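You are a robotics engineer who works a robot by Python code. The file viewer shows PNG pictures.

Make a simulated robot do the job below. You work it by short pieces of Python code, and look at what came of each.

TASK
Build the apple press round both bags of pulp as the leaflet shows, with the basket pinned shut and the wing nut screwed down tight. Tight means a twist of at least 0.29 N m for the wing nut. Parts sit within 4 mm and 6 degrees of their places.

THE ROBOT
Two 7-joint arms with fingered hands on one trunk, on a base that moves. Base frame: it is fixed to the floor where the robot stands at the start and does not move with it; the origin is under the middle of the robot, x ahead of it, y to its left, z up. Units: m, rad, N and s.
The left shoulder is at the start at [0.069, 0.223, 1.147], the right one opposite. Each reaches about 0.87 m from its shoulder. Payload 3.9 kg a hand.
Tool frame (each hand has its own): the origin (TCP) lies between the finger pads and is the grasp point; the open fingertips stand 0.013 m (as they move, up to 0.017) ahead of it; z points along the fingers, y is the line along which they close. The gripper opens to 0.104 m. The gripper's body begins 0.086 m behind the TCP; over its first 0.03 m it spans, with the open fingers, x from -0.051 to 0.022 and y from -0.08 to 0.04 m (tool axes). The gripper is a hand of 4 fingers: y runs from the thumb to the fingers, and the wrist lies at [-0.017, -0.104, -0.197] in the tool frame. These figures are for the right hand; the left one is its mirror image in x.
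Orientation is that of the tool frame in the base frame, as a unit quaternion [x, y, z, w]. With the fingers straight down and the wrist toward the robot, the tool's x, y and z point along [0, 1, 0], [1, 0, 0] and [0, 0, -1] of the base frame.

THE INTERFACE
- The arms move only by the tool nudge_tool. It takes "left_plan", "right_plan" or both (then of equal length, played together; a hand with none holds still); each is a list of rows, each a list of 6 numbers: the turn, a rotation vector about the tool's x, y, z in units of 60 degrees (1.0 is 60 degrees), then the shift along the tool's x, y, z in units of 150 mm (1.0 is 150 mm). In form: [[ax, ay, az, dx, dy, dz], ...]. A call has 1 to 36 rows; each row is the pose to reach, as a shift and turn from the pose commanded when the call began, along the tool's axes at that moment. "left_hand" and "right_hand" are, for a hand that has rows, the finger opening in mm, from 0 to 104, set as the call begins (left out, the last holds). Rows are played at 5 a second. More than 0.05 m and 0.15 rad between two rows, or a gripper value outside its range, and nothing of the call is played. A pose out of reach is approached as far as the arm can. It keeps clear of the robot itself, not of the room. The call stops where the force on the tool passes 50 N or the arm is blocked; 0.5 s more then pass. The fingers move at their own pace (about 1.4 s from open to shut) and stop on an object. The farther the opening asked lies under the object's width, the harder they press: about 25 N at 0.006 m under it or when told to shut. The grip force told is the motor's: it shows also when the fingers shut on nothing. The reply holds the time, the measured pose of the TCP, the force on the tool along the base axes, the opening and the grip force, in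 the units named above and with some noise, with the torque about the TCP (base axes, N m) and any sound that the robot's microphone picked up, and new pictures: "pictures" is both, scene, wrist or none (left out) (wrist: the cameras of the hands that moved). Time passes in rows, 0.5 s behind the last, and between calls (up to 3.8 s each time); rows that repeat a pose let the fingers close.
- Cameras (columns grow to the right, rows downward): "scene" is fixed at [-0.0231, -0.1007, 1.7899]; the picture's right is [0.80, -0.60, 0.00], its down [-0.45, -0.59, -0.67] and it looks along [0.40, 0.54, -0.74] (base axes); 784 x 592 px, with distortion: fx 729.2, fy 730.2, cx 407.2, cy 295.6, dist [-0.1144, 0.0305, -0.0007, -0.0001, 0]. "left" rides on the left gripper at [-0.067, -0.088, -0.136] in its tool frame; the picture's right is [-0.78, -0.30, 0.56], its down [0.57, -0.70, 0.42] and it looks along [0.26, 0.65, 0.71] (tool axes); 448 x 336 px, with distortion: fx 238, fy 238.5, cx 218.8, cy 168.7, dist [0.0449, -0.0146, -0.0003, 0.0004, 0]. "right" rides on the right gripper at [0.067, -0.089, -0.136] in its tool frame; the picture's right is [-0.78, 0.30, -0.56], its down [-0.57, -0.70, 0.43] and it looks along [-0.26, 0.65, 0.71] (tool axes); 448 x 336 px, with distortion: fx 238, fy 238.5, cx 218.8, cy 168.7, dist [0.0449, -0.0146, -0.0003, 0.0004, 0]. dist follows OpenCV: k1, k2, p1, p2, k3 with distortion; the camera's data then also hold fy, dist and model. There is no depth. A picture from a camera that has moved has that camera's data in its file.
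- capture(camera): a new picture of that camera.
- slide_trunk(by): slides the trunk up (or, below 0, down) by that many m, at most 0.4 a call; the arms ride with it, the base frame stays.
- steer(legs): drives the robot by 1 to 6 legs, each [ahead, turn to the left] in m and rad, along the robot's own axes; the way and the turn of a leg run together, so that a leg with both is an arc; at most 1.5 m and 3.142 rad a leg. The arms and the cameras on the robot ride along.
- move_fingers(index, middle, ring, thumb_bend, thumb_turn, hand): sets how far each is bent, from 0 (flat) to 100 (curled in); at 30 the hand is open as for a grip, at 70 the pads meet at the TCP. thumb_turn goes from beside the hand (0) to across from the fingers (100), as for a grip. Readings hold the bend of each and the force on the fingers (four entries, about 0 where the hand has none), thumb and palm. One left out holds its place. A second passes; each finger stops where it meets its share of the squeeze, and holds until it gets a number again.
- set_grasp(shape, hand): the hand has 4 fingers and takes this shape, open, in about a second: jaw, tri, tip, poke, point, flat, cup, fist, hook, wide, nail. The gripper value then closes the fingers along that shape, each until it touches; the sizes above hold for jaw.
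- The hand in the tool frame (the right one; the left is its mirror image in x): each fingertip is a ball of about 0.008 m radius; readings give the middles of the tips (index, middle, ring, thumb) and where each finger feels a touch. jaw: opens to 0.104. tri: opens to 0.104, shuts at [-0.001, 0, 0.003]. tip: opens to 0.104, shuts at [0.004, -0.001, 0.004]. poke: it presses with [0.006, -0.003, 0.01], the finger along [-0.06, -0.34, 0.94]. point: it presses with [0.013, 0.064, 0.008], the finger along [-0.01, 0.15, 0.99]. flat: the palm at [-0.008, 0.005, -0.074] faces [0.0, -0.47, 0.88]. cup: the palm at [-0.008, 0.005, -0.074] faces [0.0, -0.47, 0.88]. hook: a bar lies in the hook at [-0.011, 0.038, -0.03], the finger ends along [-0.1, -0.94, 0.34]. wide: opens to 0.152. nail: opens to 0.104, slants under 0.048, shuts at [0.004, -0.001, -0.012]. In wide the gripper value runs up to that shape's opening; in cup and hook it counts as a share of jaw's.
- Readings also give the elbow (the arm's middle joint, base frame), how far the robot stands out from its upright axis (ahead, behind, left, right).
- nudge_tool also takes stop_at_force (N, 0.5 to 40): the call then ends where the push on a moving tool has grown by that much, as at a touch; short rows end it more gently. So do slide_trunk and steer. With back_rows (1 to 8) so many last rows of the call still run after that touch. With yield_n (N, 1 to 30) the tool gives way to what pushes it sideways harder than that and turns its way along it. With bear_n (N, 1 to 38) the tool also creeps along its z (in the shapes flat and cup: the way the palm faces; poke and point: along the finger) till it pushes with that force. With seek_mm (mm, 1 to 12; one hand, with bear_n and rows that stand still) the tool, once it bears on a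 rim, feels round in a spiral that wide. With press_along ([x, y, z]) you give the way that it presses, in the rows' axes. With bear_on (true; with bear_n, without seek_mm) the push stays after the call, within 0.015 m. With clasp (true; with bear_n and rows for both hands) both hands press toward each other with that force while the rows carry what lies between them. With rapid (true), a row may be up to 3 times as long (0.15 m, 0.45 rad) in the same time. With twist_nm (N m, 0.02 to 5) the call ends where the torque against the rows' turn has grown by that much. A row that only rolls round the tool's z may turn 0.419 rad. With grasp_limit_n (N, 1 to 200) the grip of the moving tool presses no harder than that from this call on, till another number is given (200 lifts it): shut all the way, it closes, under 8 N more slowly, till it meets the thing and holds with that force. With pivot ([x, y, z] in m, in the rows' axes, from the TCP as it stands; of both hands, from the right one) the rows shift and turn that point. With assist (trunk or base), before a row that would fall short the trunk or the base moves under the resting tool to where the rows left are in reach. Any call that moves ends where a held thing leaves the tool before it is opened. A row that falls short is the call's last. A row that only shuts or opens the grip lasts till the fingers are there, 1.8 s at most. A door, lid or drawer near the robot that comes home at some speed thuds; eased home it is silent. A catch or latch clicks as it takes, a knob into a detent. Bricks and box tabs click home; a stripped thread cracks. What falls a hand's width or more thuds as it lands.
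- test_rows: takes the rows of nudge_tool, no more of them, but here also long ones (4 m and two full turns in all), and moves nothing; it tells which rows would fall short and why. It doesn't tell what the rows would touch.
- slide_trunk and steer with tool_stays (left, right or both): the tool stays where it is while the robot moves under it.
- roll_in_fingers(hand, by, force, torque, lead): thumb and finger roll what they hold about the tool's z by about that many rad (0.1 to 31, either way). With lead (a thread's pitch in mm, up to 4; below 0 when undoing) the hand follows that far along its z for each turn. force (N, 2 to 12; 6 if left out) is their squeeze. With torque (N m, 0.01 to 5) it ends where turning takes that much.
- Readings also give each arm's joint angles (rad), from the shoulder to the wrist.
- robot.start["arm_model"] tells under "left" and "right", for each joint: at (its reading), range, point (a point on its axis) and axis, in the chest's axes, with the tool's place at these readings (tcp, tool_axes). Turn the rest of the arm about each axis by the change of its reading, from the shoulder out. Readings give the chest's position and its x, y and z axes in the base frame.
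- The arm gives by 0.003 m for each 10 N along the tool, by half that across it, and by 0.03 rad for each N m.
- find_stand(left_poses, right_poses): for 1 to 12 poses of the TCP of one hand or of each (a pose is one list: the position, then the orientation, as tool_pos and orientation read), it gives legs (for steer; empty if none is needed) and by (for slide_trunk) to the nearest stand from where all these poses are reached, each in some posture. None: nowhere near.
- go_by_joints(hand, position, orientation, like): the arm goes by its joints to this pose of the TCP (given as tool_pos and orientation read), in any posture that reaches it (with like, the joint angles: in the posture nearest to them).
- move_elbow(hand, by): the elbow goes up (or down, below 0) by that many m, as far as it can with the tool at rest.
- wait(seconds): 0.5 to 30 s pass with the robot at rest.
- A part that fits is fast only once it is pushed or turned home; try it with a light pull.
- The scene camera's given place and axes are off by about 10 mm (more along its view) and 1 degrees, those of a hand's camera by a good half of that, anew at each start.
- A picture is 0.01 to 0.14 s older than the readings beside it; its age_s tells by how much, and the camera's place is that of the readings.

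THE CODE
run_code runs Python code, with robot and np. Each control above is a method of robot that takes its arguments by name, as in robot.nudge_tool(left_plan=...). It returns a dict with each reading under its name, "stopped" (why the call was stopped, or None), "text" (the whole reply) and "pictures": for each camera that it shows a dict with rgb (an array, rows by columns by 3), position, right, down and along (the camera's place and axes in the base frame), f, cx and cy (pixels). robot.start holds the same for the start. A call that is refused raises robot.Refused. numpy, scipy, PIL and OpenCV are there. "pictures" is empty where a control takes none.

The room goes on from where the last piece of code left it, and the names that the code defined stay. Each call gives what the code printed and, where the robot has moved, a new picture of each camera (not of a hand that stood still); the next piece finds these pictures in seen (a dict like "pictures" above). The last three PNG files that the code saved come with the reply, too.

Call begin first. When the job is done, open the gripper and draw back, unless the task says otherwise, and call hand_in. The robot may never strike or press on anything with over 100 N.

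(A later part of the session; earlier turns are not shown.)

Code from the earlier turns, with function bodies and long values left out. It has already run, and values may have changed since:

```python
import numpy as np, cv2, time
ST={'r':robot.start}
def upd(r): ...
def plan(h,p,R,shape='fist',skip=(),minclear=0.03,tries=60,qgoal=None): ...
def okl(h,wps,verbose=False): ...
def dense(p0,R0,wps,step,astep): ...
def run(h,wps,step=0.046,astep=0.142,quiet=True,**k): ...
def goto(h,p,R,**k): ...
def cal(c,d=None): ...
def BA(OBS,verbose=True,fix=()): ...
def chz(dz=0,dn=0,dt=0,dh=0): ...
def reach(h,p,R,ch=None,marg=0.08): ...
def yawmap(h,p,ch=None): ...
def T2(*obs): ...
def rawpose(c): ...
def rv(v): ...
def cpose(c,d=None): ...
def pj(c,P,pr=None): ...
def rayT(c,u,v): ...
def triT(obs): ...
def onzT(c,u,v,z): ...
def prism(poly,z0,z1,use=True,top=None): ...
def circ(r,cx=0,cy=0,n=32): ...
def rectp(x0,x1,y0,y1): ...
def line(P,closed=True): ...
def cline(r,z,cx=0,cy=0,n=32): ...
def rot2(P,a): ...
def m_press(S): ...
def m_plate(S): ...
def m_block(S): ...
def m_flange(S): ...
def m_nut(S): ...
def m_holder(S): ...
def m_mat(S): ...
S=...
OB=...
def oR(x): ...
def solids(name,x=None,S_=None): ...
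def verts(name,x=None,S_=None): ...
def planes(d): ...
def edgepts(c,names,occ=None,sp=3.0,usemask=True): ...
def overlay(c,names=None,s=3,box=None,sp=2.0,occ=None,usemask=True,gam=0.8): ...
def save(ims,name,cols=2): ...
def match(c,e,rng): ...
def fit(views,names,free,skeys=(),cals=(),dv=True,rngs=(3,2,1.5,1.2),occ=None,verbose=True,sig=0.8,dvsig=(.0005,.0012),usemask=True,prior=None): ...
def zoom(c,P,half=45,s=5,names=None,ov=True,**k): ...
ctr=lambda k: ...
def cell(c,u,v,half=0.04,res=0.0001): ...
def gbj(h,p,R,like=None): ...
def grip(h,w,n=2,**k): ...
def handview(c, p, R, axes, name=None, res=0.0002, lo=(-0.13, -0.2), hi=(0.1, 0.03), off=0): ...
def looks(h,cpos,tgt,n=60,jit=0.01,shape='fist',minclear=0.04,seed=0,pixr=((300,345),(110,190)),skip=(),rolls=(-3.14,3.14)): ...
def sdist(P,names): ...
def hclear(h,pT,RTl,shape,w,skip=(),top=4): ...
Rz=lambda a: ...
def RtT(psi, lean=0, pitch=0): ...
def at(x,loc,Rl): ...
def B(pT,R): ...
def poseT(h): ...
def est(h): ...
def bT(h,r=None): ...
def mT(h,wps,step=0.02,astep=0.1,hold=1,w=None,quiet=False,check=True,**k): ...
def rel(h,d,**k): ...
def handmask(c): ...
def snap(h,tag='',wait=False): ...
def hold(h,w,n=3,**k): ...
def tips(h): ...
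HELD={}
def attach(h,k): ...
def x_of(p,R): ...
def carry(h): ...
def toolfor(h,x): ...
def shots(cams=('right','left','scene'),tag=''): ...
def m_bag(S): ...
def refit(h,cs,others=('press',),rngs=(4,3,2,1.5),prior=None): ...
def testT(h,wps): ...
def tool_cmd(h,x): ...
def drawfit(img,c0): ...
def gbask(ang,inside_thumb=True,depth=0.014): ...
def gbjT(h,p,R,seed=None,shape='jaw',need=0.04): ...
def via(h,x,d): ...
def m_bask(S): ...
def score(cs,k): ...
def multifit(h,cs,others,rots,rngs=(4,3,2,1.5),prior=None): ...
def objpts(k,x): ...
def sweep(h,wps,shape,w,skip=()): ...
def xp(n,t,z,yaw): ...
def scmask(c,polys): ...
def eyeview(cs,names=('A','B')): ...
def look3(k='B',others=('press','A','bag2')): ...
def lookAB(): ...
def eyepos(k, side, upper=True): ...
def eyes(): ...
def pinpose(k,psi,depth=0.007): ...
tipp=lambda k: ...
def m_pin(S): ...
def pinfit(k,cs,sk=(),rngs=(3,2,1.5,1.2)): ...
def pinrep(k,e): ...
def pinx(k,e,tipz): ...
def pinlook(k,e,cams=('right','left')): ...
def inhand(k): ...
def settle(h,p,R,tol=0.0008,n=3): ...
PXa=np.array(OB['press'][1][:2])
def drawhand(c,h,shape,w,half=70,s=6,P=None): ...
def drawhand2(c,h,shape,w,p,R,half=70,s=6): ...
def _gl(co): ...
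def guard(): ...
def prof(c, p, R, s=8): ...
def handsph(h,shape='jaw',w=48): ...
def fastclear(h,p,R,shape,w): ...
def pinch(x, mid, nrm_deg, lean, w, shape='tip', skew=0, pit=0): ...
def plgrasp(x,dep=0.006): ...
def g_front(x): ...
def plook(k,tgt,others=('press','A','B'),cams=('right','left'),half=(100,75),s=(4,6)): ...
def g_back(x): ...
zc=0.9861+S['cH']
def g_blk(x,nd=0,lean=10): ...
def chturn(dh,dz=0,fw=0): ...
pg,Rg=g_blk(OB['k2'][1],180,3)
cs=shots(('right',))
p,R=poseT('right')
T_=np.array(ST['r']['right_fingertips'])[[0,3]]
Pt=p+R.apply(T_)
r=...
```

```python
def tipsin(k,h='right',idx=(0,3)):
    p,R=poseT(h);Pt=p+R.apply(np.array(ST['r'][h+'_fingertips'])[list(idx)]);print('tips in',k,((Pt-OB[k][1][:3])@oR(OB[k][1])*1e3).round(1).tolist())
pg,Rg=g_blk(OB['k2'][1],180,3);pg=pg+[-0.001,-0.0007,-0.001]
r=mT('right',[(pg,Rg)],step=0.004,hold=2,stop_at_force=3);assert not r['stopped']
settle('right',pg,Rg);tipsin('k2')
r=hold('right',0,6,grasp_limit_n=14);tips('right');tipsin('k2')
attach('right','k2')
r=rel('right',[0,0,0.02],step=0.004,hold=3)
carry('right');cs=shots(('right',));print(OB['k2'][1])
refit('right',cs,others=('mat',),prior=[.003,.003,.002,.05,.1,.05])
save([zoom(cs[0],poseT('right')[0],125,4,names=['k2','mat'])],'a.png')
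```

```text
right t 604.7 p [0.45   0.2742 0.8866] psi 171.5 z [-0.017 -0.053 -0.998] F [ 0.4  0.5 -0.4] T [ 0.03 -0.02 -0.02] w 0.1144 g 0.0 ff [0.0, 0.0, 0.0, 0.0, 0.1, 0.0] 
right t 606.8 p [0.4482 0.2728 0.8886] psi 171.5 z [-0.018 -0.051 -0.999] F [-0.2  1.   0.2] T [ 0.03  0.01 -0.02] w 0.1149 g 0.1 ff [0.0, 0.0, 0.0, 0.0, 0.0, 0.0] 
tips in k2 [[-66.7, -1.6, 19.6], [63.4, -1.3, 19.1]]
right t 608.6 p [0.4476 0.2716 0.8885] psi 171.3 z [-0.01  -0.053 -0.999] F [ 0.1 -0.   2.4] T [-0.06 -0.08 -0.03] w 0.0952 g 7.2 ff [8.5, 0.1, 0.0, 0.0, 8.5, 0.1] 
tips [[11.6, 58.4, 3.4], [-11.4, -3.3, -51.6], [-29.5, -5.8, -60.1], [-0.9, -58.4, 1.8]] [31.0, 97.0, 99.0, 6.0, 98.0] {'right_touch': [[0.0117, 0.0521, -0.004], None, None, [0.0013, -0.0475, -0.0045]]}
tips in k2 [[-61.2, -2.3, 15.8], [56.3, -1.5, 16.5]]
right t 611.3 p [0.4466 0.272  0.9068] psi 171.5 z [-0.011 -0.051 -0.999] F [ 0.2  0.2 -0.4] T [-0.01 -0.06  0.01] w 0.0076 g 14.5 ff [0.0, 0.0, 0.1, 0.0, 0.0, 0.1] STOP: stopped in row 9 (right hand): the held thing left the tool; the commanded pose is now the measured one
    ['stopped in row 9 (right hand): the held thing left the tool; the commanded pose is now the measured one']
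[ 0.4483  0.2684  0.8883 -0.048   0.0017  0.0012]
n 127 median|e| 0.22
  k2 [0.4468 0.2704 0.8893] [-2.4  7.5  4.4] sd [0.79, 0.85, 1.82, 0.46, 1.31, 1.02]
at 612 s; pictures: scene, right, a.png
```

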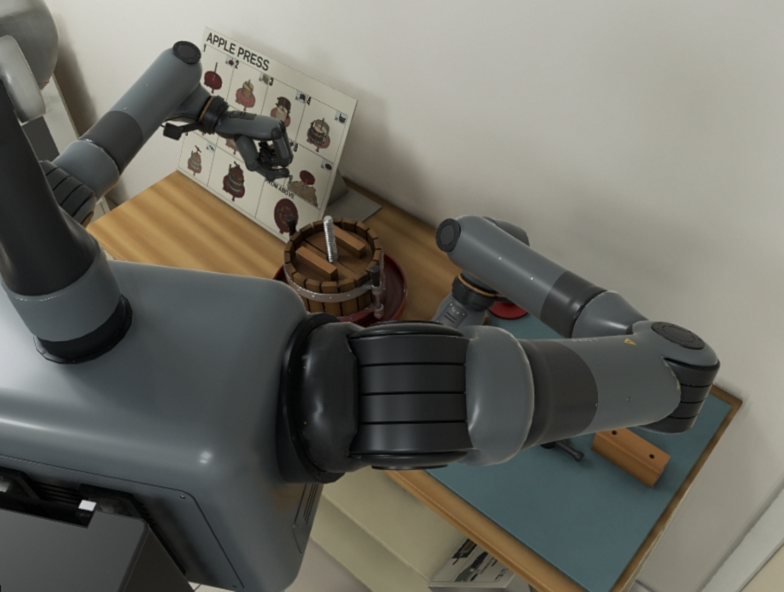

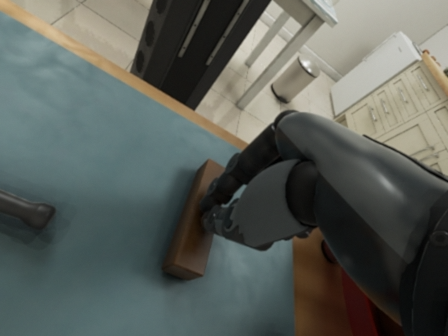

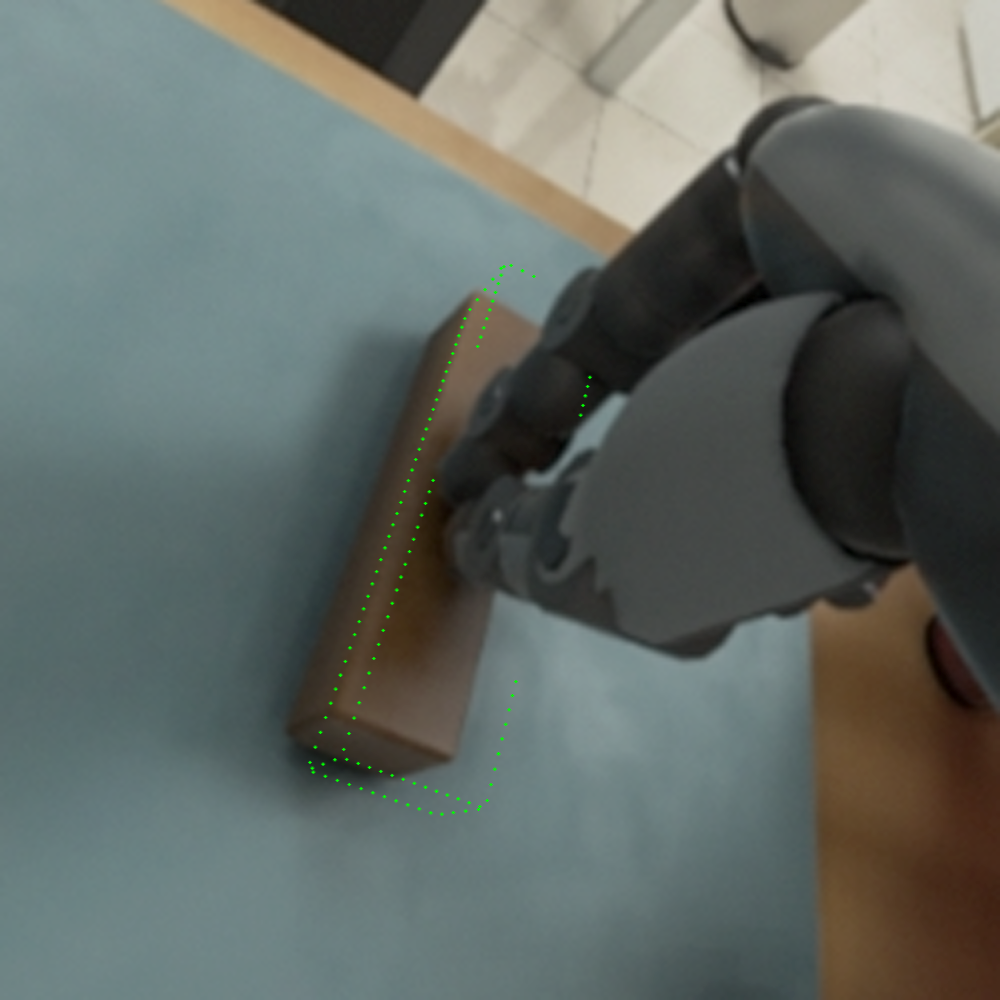

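```python
HELD.pop('right',None)
r=rel('right',[0,0,0.03],step=0.01,hold=2)
r=hold('right',40,5,grasp_limit_n=200,quiet=True)
OB['k2'][1][:]=[0.4493,0.2679,0.8701,np.radians(-2.9),0,0]
cs=shots(('right',));fit(cs,['k2','mat'],{'k2':(0,1,3)},rngs=(6,4,3,2,1.5))
save([zoom(cs[0],OB['k2'][1][:3],110,4,names=['k2','mat'])],'a.png')
xL=xp(PXa[0],PXa[1]+0.0232,zc,0);xR=xp(PXa[0],PXa[1]-0.0232,zc,0)
def boxd(P,x):
    Q=(P-x[:3])@oR(x);e=np.abs(Q-[0,0,S['kH']/2])-np.array([S['kL'],S['kW'],S['kH']])/2;return np.linalg.norm(np.maximum(e,0),axis=1)+np.minimum(e.max(1),0)
def bclear(p,R,w,other):
    a=fastclear('right',p,R,'tip',w)
    if other is None: return a
    L=handsph('right','tip',w);d=boxd(p+R.apply(L[:,:3]),other)-L[:,3];return min(a,(round(float(d.min())*1e3,1),'blk',(L[d.argmin(),:3]*1e3).round().tolist()))
for nm,xx,oth in(('R first',xR,None),('L first',xL,None),('L second',xL,xR),('R second',xR,xL)):
  res=[]
  for nd in (90,-90):
   for lean in (-20,-10,0,10,20,30):
     for pit in (-4,0,4):
      for dx in np.arange(-0.03,0.031,0.004):
        p,R=pinch(xx,[dx,0,S['kH']-0.006],nd,lean,24.5,'tip',-2,pit)
        c_=min(bclear(p,R,w,oth) for w in (21,28))
        res.append((min(c_[0],5)-abs(dx)*20,c_[0],nd,lean,pit,round(float(dx),3),c_[1],c_[2]))
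  res.sort(reverse=True);print(nm)
  for x in res[:5]:print('  ',x[1:])
```

```text
right t 613.6 p [0.4473 0.2725 0.938 ] psi 171.3 z [-0.011 -0.051 -0.999] F [ 0.3 -0.4  0.5] T [-0.02 -0.04 -0.03] w 0.0002 g 13.8 ff [0.0, 0.1, 0.1, 0.0, 0.0, 0.0] 
n 129 median|e| 0.18
  k2 [0.4448 0.2694 0.8701] [-2.9  0.   0. ] sd [0.65, 0.6, 0.22]
R first
   (6.8, -90, 30, 4, -0.022, 'sp', [0.0, -22.0, 2.0])
   (6.5, -90, 20, 4, -0.022, 'sp', [0.0, -22.0, 2.0])
   (6.0, -90, 30, 0, -0.022, 'sp', [0.0, -22.0, 2.0])
   (6.0, -90, 10, 4, -0.022, 'sp', [0.0, -25.0, -2.0])
   (5.9, -90, 20, 0, -0.022, 'sp', [0.0, -22.0, 2.0])
L first
   (8.8, -90, 30, -4, -0.022, 'sp', [9.0, 19.0, 4.0])
   (8.6, -90, 20, -4, -0.022, 'sp', [9.0, 19.0, 4.0])
   (8.3, -90, 10, -4, -0.022, 'sp', [9.0, 19.0, 4.0])
   (8.1, -90, 30, 0, -0.022, 'sp', [9.0, 19.0, 4.0])
   (8.1, -90, 20, 0, -0.022, 'sp', [9.0, 19.0, 4.0])
L second
   (0.6, 90, 10, 4, -0.018, 'blk', [1.0, -27.0, -7.0])
   (0.6, 90, 0, 4, -0.018, 'blk', [1.0, -27.0, -7.0])
   (0.6, 90, 10, 4, 0.018, 'blk', [1.0, -27.0, -7.0])
   (0.6, 90, 10, 4, -0.022, 'blk', [1.0, -27.0, -7.0])
   (0.6, 90, 0, 4, -0.022, 'blk', [1.0, -27.0, -7.0])
R second
   (0.6, -90, 10, 4, -0.018, 'blk', [1.0, -27.0, -7.0])
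   (0.6, -90, 10, 4, 0.018, 'blk', [1.0, -27.0, -7.0])
   (0.6, -90, 0, 4, 0.018, 'blk', [1.0, -27.0, -7.0])
   (0.6, -90, 10, 4, -0.022, 'blk', [1.0, -27.0, -7.0])
   (0.6, -90, 10, 4, 0.022, 'blk', [1.0, -27.0, -7.0])
at 616 s; pictures: scene, right, a.png
```

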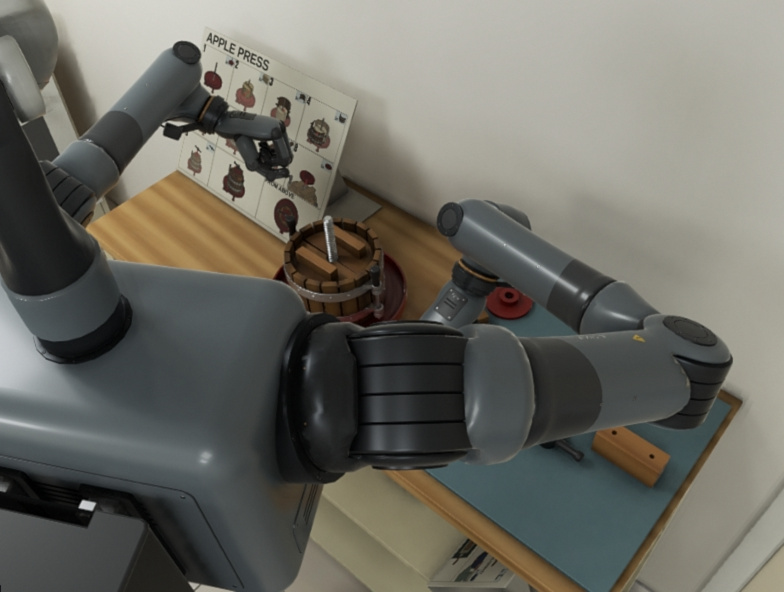

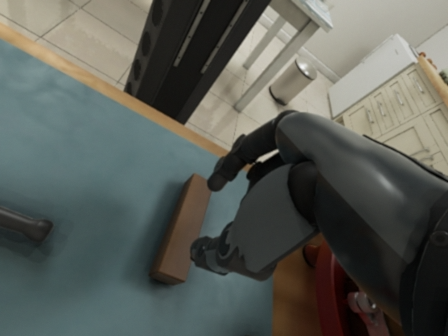

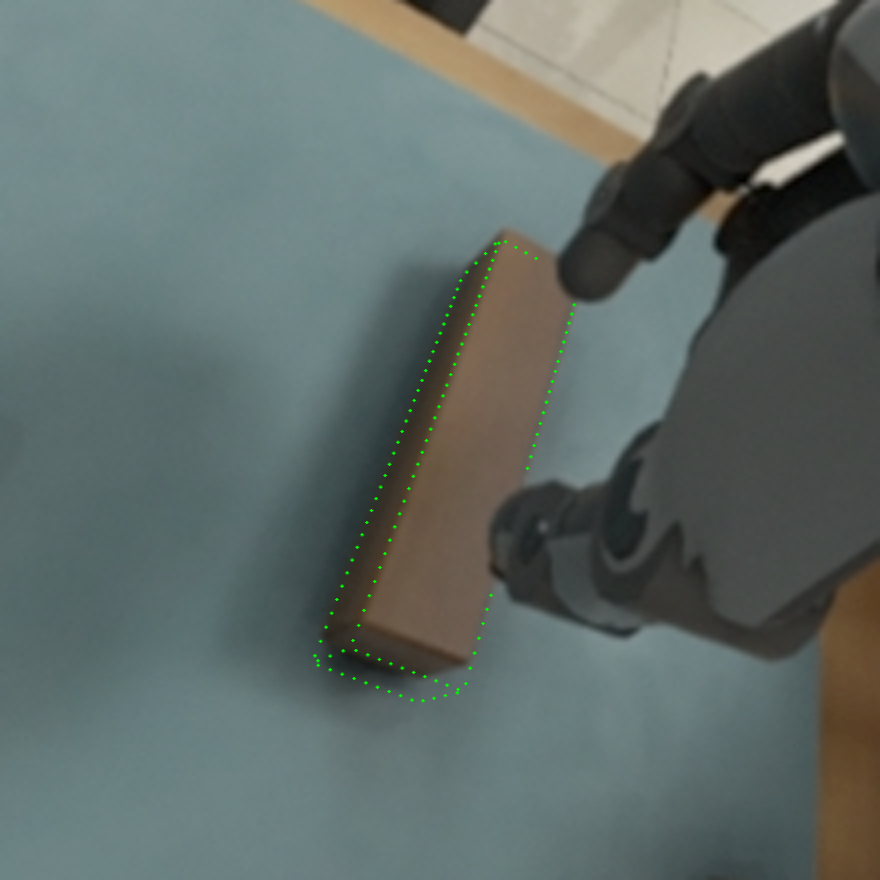

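```python
OB['k2'][1][0]=0.439;cs[0].pop('dv',None);fit(cs,['k2','mat'],{'k2':(0,1,3)},rngs=(4,3,2,1.5))
save([zoom(cs[0],OB['k2'][1][:3],110,4,names=['k2','mat'])],'a.png')
for nm,xx,oth in(('R first',xR,None),('L second',xL,xR)):
  res=[]
  for nd in (90,):
   for lean in (-10,0,10,20):
     for pit in (-4,0,4,7):
      for dx in np.arange(-0.03,0.031,0.002):
        p,R=pinch(xx,[dx,0,S['kH']-0.006],nd,lean,24.5,'tip',-2,pit)
        c_=min(bclear(p,R,w,oth) for w in (21,27));c2=min(bclear(p,R,w,None) for w in (21,27))
        res.append((min(c_[0],5)+0.5*min(c2[0],5)-abs(dx)*20,c_[0],c2[0],nd,lean,pit,round(float(dx),3),c_[1],c_[2]))
  res.sort(reverse=True);print(nm)
  for x in res[:8]:print('  ',x[1:])
```

```text
n 124 median|e| 0.22
  k2 [0.4396 0.2698 0.8701] [-3.  0.  0.] sd [0.6, 0.6, 0.21]
R first
   (6.6, 6.6, 90, 20, -4, 0.02, 'sp', [9.0, 19.0, 4.0])
   (6.3, 6.3, 90, 10, -4, 0.02, 'sp', [9.0, 19.0, 4.0])
   (6.1, 6.1, 90, 20, 0, 0.02, 'sp', [9.0, 19.0, 4.0])
   (6.1, 6.1, 90, 10, 0, 0.02, 'sp', [9.0, 19.0, 4.0])
   (5.9, 5.9, 90, 10, 4, 0.02, 'sp', [9.0, 19.0, 4.0])
   (5.7, 5.7, 90, 20, 4, 0.02, 'sp', [9.0, 19.0, 4.0])
   (5.7, 5.7, 90, 10, 7, 0.02, 'sp', [9.0, 21.0, 1.0])
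   (5.5, 5.5, 90, 0, 7, 0.02, 'sp', [10.0, 22.0, -1.0])
L second
   (2.2, 5.7, 90, 0, 7, -0.02, 'blk', [0.0, -24.0, -2.0])
   (2.2, 5.0, 90, 0, 7, -0.022, 'blk', [0.0, -24.0, -2.0])
   (2.1, 6.1, 90, 10, 7, -0.022, 'blk', [0.0, -24.0, -2.0])
   (2.1, 6.2, 90, 10, 7, 0.022, 'blk', [0.0, -24.0, -2.0])
   (2.1, 6.6, 90, 10, 7, -0.024, 'blk', [0.0, -24.0, -2.0])
   (2.1, 8.2, 90, 10, 7, 0.024, 'blk', [0.0, -24.0, -2.0])
   (2.2, 6.7, 90, 0, 7, 0.03, 'blk', [0.0, -24.0, -2.0])
   (2.0, 5.0, 90, 20, 7, 0.02, 'blk', [1.0, -27.0, -7.0])
at 616 s; pictures: a.png
```

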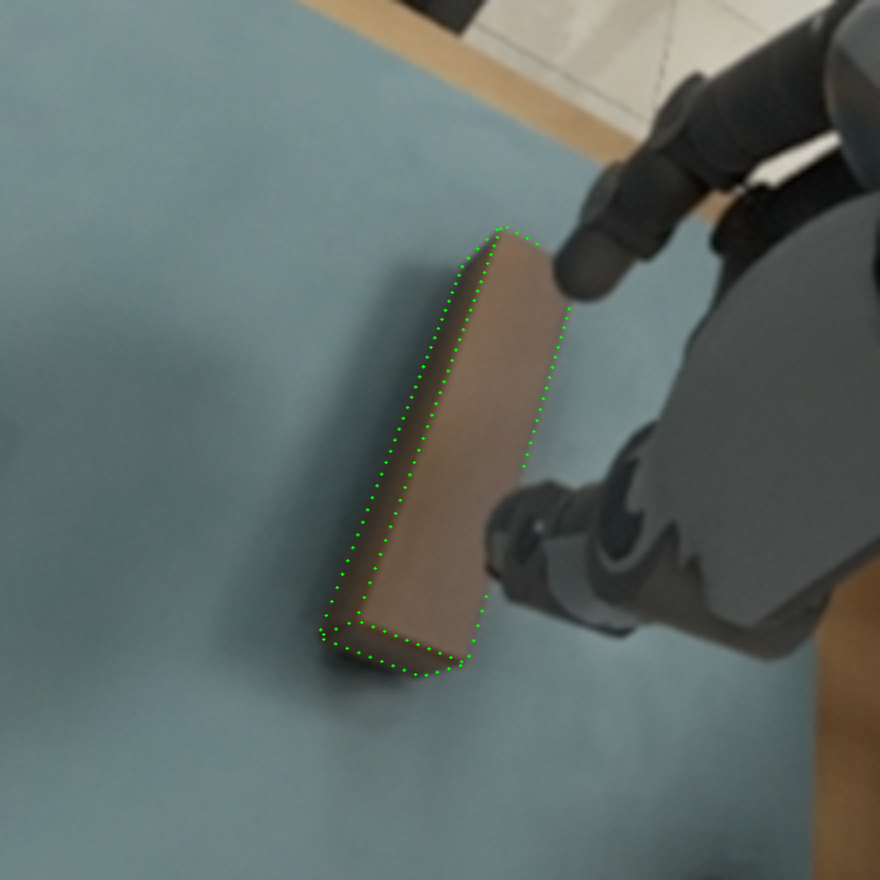

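```python
def g_R(x): return pinch(x,[0.020,0,S['kH']-0.008],90,10,24.5,'tip',-2,-2)
pg,Rg=g_R(OB['k2'][1]);p0,R0=est('right')
wps=[(pg+[0,0,0.05],Rg),(pg+[0,0,0.03],Rg)]
print(min(hclear('right',p,R,'tip',40)[0] for p,R in dense(p0,R0,wps,0.01,0.06)))
r=mT('right',wps,step=0.01,hold=3)
cs=shots(('right',));fit(cs,['k2','mat','press','A','B'],{'k2':(0,1,3)},rngs=(4,3,2,1.5))
save([zoom(cs[0],OB['k2'][1][:3],110,4,names=['k2','mat'])],'b.png')
pg,Rg=g_R(OB['k2'][1])
r=mT('right',[(pg,Rg)],step=0.004,hold=2,stop_at_force=3);assert not r['stopped']
settle('right',pg,Rg);tipsin('k2')
r=hold('right',0,7,grasp_limit_n=14);tips('right');tipsin('k2')
attach('right','k2')
r=rel('right',[0,0,0.02],step=0.004,hold=3)
carry('right');cs=shots(('right',));print(OB['k2'][1])
multifit('right',cs,('mat','press','A','B'),[(a_,b_,c_) for a_ in(-4,4) for b_ in (-6,0,6) for c_ in(0,)],rngs=(5,4,3,2,1.5),prior=[.003,.003,.002,.05,.1,.1])
save([zoom(cs[0],poseT('right')[0],125,4,names=['k2','mat'])],'a.png')
```

```text
(13.4, 'k2', [0.0, -28.0, 2.0])
right t 621.1 p [0.464  0.2681 0.9208] psi 72.9 z [-0.167  0.076 -0.983] F [0.7 0.4 0.5] T [-0.01 -0.01  0.01] w 0.0397 g 0.2 ff [0.0, 0.1, 0.0, 0.0, 0.0, 0.0] 
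n 1080 median|e| 0.44
  k2 [0.4383 0.2688 0.8701] [-3.5  0.   0. ] sd [0.28, 0.19, 0.2]
right t 623.8 p [0.4638 0.2659 0.8883] psi 72.3 z [-0.167  0.079 -0.983] F [0.8 0.  0.7] T [-0.03 -0.01  0.03] w 0.0397 g 0.1 ff [0.1, 0.1, 0.0, 0.0, 0.0, 0.1] 
right t 624.5 p [0.4624 0.2661 0.8878] psi 72.4 z [-0.165  0.076 -0.983] F [-0.5  0.2 -0.2] T [-0.02 -0.01 -0.01] w 0.0397 g 0.1 ff [0.0, 0.0, 0.0, 0.2, 0.0, 0.0] 
tips in k2 [[21.8, 27.6, 16.2], [16.5, -29.4, 13.9]]
right t 627.1 p [0.4625 0.2661 0.8874] psi 72.4 z [-0.165  0.076 -0.983] F [-1.2 -0.5  0.2] T [-0.01 -0.01  0.03] w 0.0213 g 14.0 ff [12.5, 0.0, 0.0, 0.0, 12.7, 0.1] 
tips [[7.4, 15.9, 4.1], [-10.7, -1.6, -57.2], [-29.8, -4.9, -63.9], [-0.9, -17.0, 1.9]] [64.0, 100.0, 100.0, 62.0, 100.0] {'right_touch': [[0.007, 0.0112, 0.0037], None, None, [0.0001, -0.0129, 0.0025]]}
tips in k2 [[20.5, 16.3, 15.0], [20.8, -17.7, 14.9]]
right t 629.0 p [0.4617 0.2661 0.9083] psi 72.4 z [-0.165  0.076 -0.983] F [-0.3  0.3 -1. ] T [0. 0. 0.] w 0.0212 g 14.2 ff [12.9, 0.0, 0.0, 0.0, 12.8, 0.0] 
[ 0.4374  0.2687  0.891  -0.061  -0.     -0.    ]
score 0.82 k2 [0.4381 0.2688 0.8891] [-4.   0.1 -1.7]
at 630 s; pictures: scene, right, b.png, a.png
```

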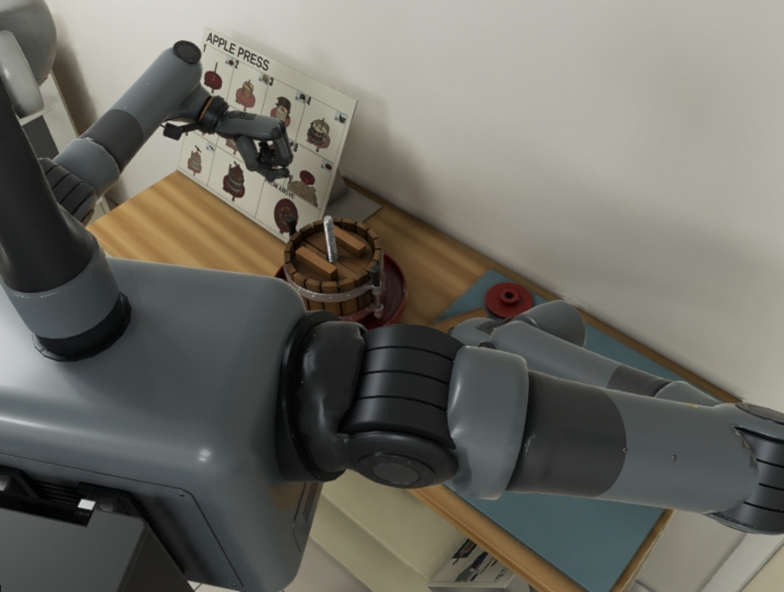

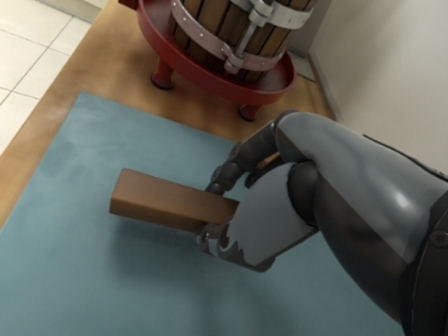

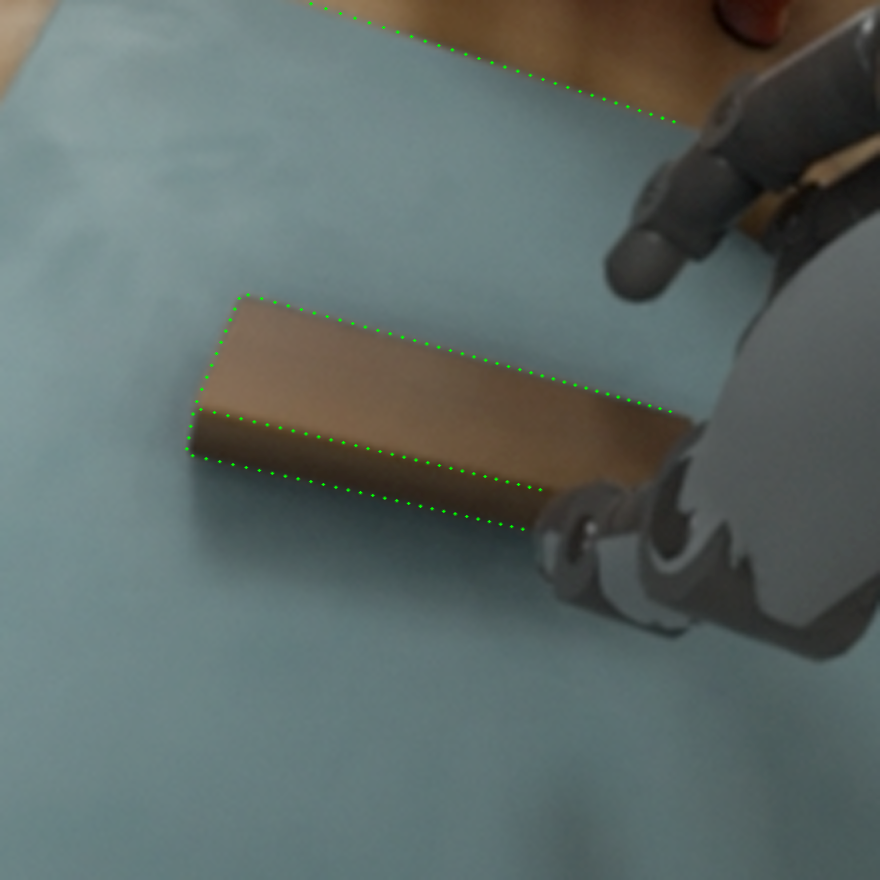

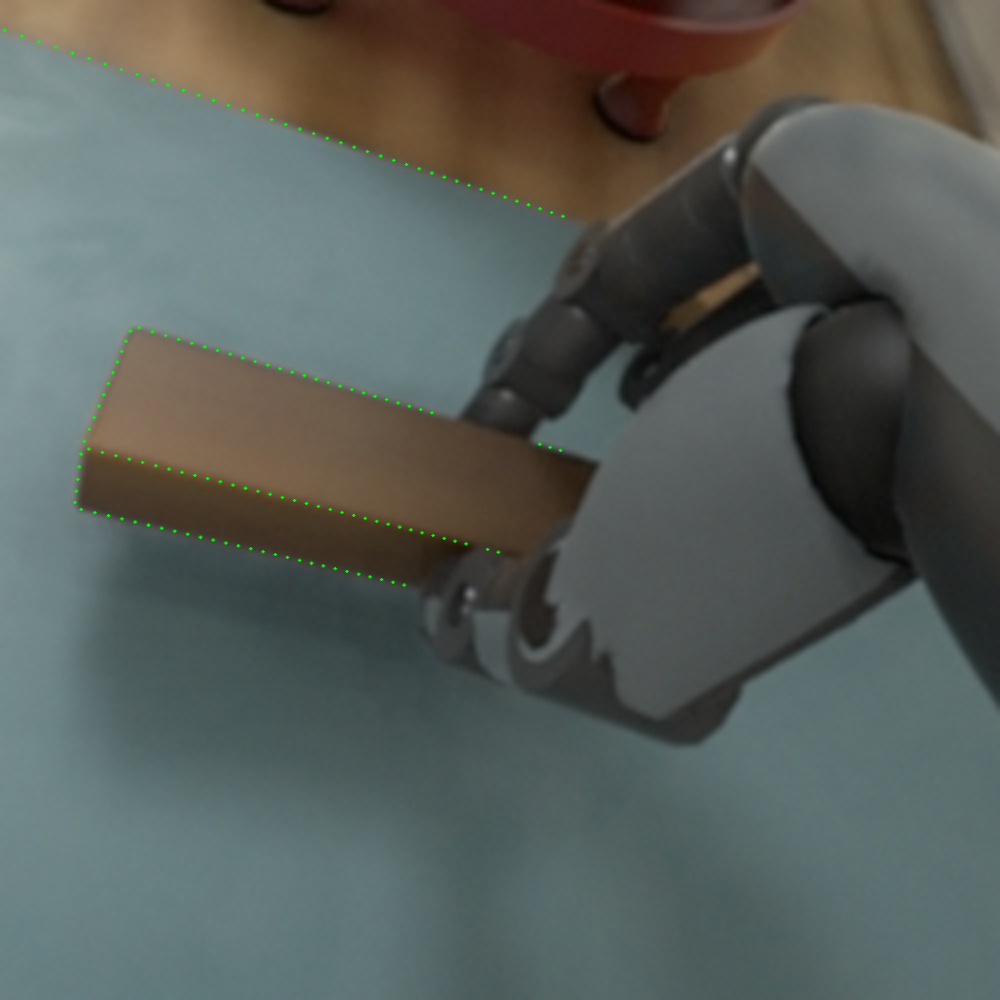

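```python
x0=OB['k2'][1].copy();xR=xp(PXa[0]-0.0002,PXa[1]-0.0237,zc,0.8)
wps=[toolfor('right',xp(x0[0]+0.005,x0[1]+0.01,1.0,-3)),toolfor('right',xp(0.46,0.35,1.055,0)),toolfor('right',xp(PXa[0],0.47,1.055,0.8)),toolfor('right',xR+[0,-0.008,0.016,0,0,0])]
d=sweep('right',wps,'tip',22);okk=testT('right',wps)
assert okk and d>0.006
r=mT('right',wps[:2],step=0.016,astep=0.08,hold=1)
r=mT('right',wps[2:],step=0.008,astep=0.08,hold=3,stop_at_force=4)
oth=('press','A','B','pl1','pl2')
cs=plook('k2',xR,others=oth)
```

```text
part (0.0159, 'pl1', [0.489, 0.493, 1.054]) hand (6.8, 'press', [11.0, 29.0, -8.0])
11 every row is in reach
right t 632.7 p [0.4853 0.3498 1.0751] psi 76.1 z [-0.195  0.065 -0.979] F [-0.9 -0.  -0.7] T [ 0.01 -0.    0.02] w 0.0209 g 14.2 ff [12.7, 0.0, 0.0, 0.0, 12.8, 0.0] 
right t 639.4 p [0.491  0.4936 1.055 ] psi 77.0 z [-0.198  0.062 -0.978] F [ 0.7  0.4 -0.2] T [0.01 0.01 0.03] w 0.0209 g 13.9 ff [12.8, 0.0, 0.0, 0.1, 12.8, 0.1] 
n 3186 median|e| 0.34
  k2 [0.4661 0.4917 1.0371] [ 2.2 -0.4 -1.4] sd [0.14, 0.2, 0.15, 0.25, 0.41, 0.25]
err mm [ 1.2 -9.5 17.4] yaw 1.4 tilt [-0.4 -1.4]
at 640 s; pictures: scene, right, a.png
```

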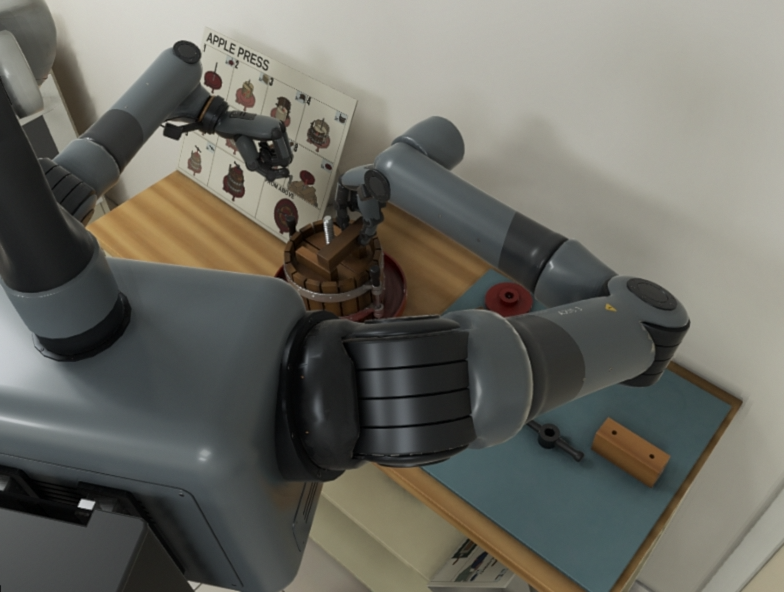

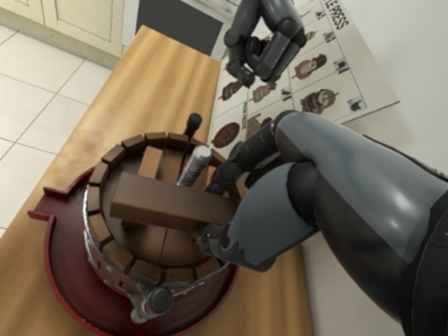

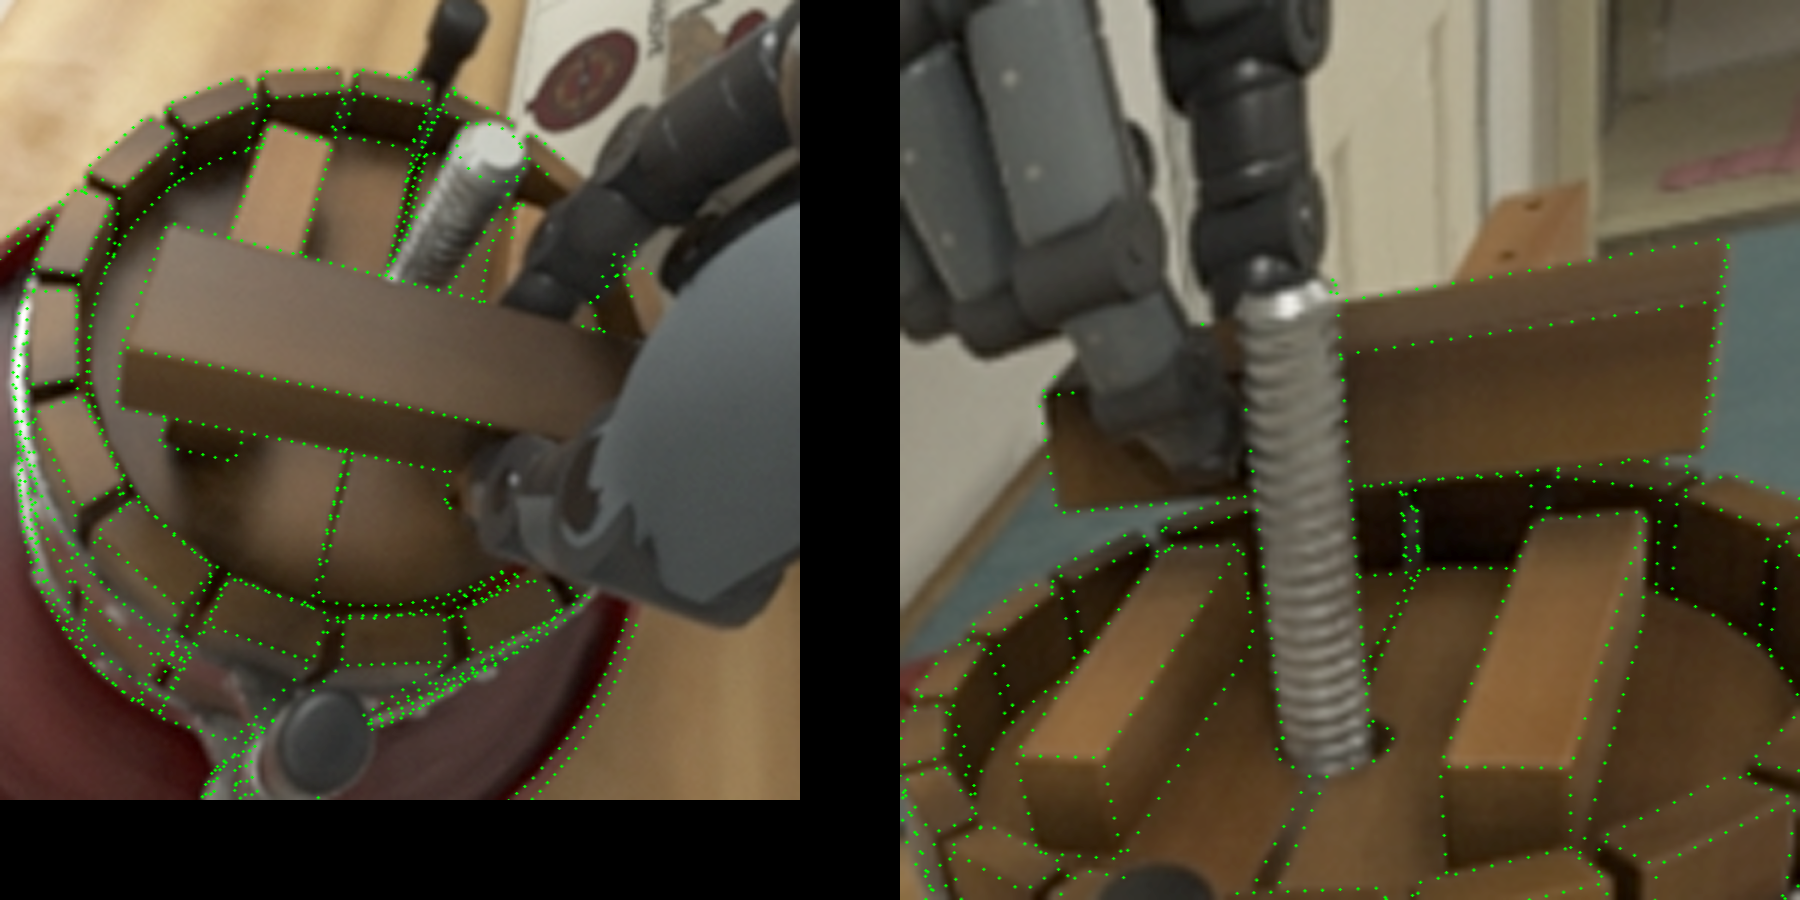

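```python
r=mT('right',[via('right',xR,[0,-0.002,0.008]),via('right',xR,[0,0,0.004])],step=0.002,astep=0.02,hold=3,stop_at_force=2.5)
cs=plook('k2',xR,others=oth)
r=mT('right',[via('right',xR,[0,0,0.003]),via('right',xR,[0,0,-0.003])],step=0.001,astep=0.02,hold=2,stop_at_force=2)
cs=plook('k2',xR,others=oth)
```

```text
right t 642.7 p [0.4898 0.5002 1.0407] psi 75.6 z [-0.223  0.066 -0.973] F [ 0.1  0.6 -0.2] T [-0.02  0.02  0.02] w 0.0209 g 13.7 ff [12.8, 0.0, 0.0, 0.1, 12.8, 0.0] 
n 3101 median|e| 0.36
  k2 [0.4645 0.4998 1.0235] [ 0.8 -0.3  0.3] sd [0.14, 0.22, 0.17, 0.23, 0.45, 0.27]
err mm [-0.4 -1.4  3.8] yaw -0.0 tilt [-0.3  0.3]
right t 645.0 p [0.4892 0.5028 1.0388] psi 75.6 z [-0.216  0.073 -0.974] F [-0.3  0.5  0.7] T [-0.02  0.    0.  ] w 0.0209 g 14.2 ff [13.2, 0.0, 0.0, 0.1, 13.0, 0.1] STOP: stopped in row 7 (right hand): the force on the tool changed by as much as was asked; the commanded pose now lies on the row's line, as far along as the tool got
    ["stopped in row 7 (right hand): the force on the tool changed by as much as was asked; the commanded pose now lies on the row's line, as far along as the tool got"]
n 3047 median|e| 0.36
  k2 [0.4644 0.5028 1.0213] [ 0.9 -0.3 -0. ] sd [0.14, 0.22, 0.17, 0.23, 0.45, 0.26]
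err mm [-0.4  1.6  1.6] yaw 0.1 tilt [-0.3 -0. ]
at 646 s; pictures: scene, right, a.png
```

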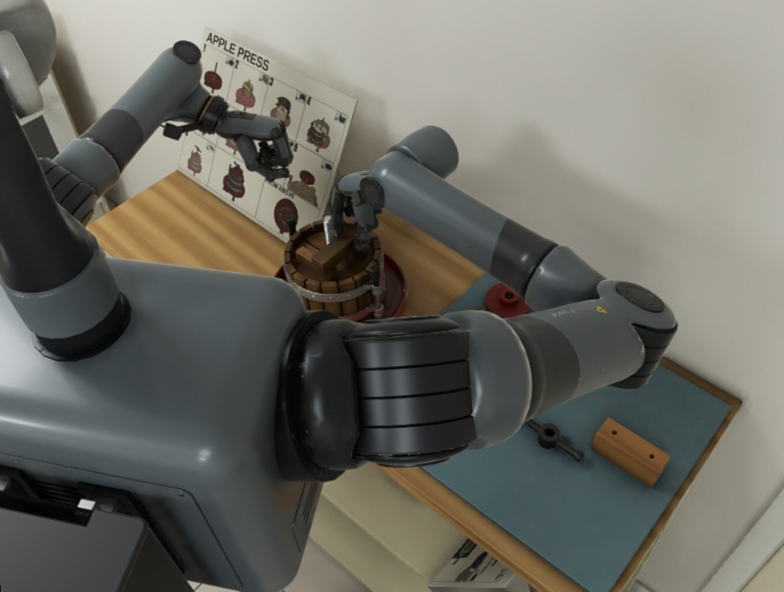

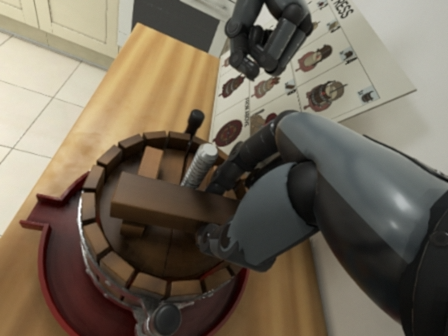

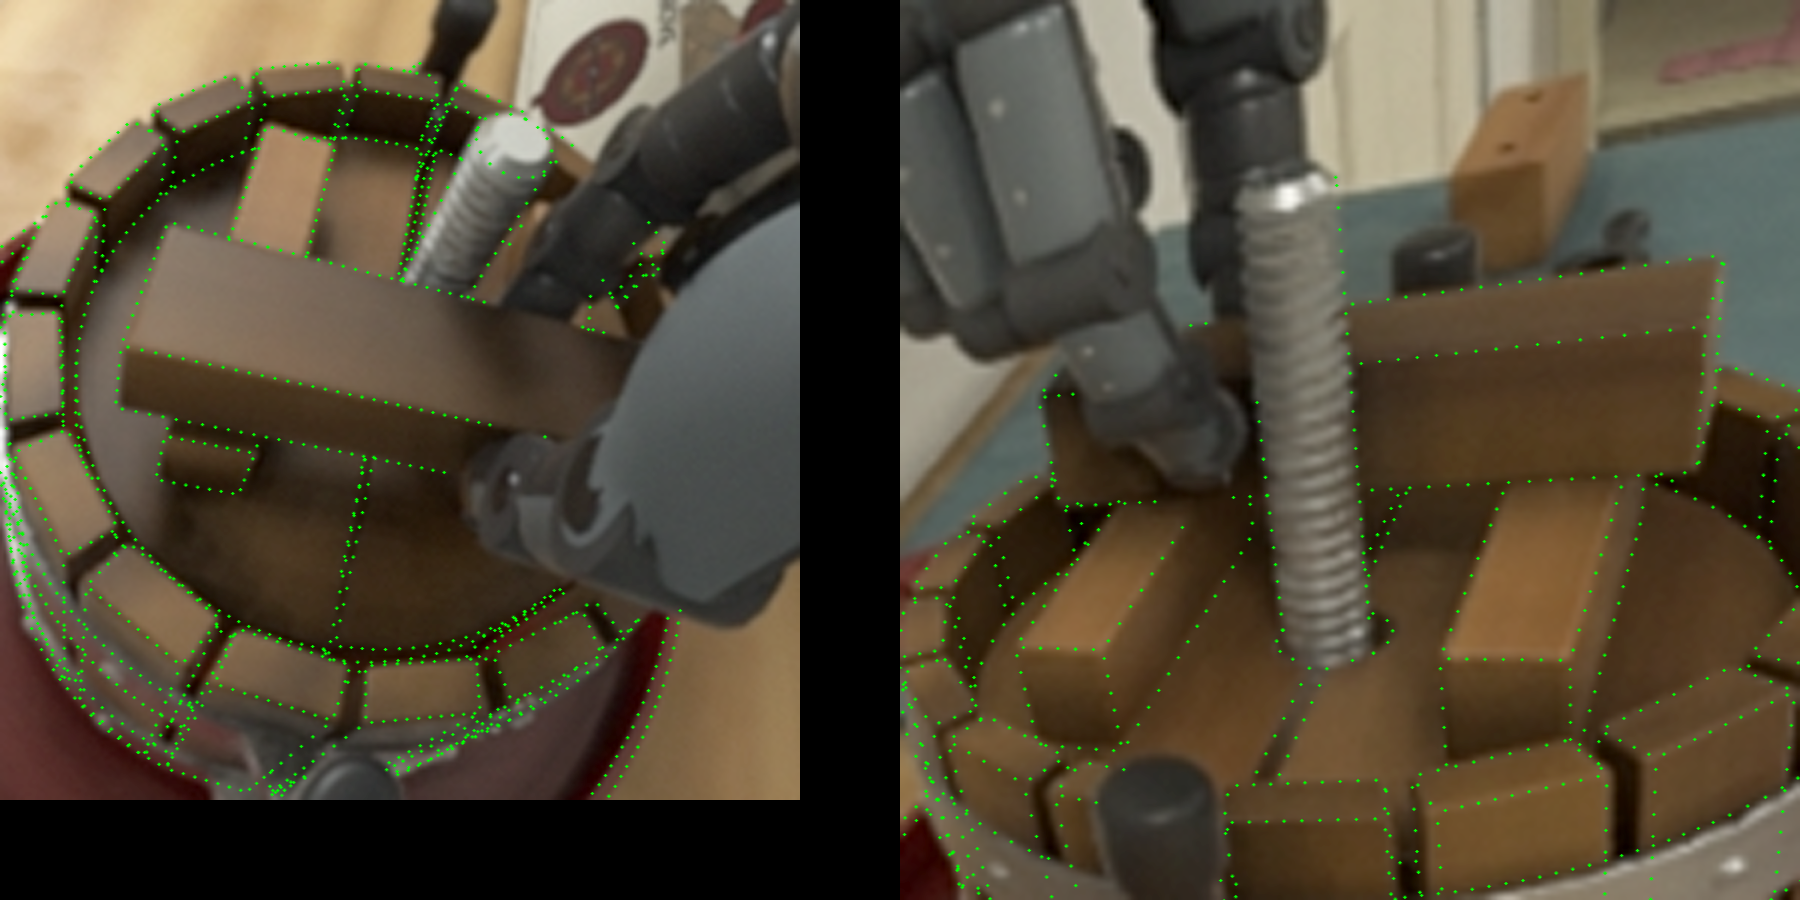

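```python
zc=1.0208;xR[2]=xL[2]=zc
r=rel('right',[0,0,0.0025],step=0.001,hold=1,quiet=True)
r=rel('right',[0.0004,-0.0016,0],step=0.001,hold=2)
r=rel('right',[0,0,-0.005],step=0.001,hold=2,stop_at_force=2)
r=hold('right',0,3,grasp_limit_n=5)
cs=plook('k2',xR,others=oth)
```

```text
right t 647.3 p [0.4879 0.5016 1.0407] psi 75.6 z [-0.216  0.073 -0.974] F [-1.2 -0.2 -1.4] T [-0.02 -0.03  0.01] w 0.0209 g 14.2 ff [12.9, 0.0, 0.1, 0.0, 12.8, 0.0] 
right t 649.0 p [0.4895 0.5012 1.0378] psi 75.6 z [-0.216  0.073 -0.974] F [0.4 0.  0.7] T [ 0.    0.   -0.01] w 0.0208 g 13.5 ff [13.2, 0.0, 0.0, 0.0, 13.3, 0.0] STOP: stopped in row 6 (right hand): the force on the tool changed by as much as was asked; the commanded pose now lies on the row's line, as far along as the tool got
    ["stopped in row 6 (right hand): the force on the tool changed by as much as was asked; the commanded pose now lies on the row's line, as far along as the tool got"]
right t 650.0 p [0.4896 0.5013 1.0377] psi 75.7 z [-0.215  0.075 -0.974] F [0.  0.1 1.1] T [-0.03  0.02  0.  ] w 0.0212 g 5.1 ff [5.7, 0.0, 0.0, 0.0, 5.8, 0.0] 
n 3091 median|e| 0.36
  k2 [0.4651 0.5009 1.021 ] [-1.8 -1.7  0.1] sd [0.14, 0.23, 0.16, 0.22, 0.46, 0.25]
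err mm [ 0.2 -0.2  0.2] yaw -2.6 tilt [-1.7  0.1]
at 650 s; pictures: scene, a.png
```

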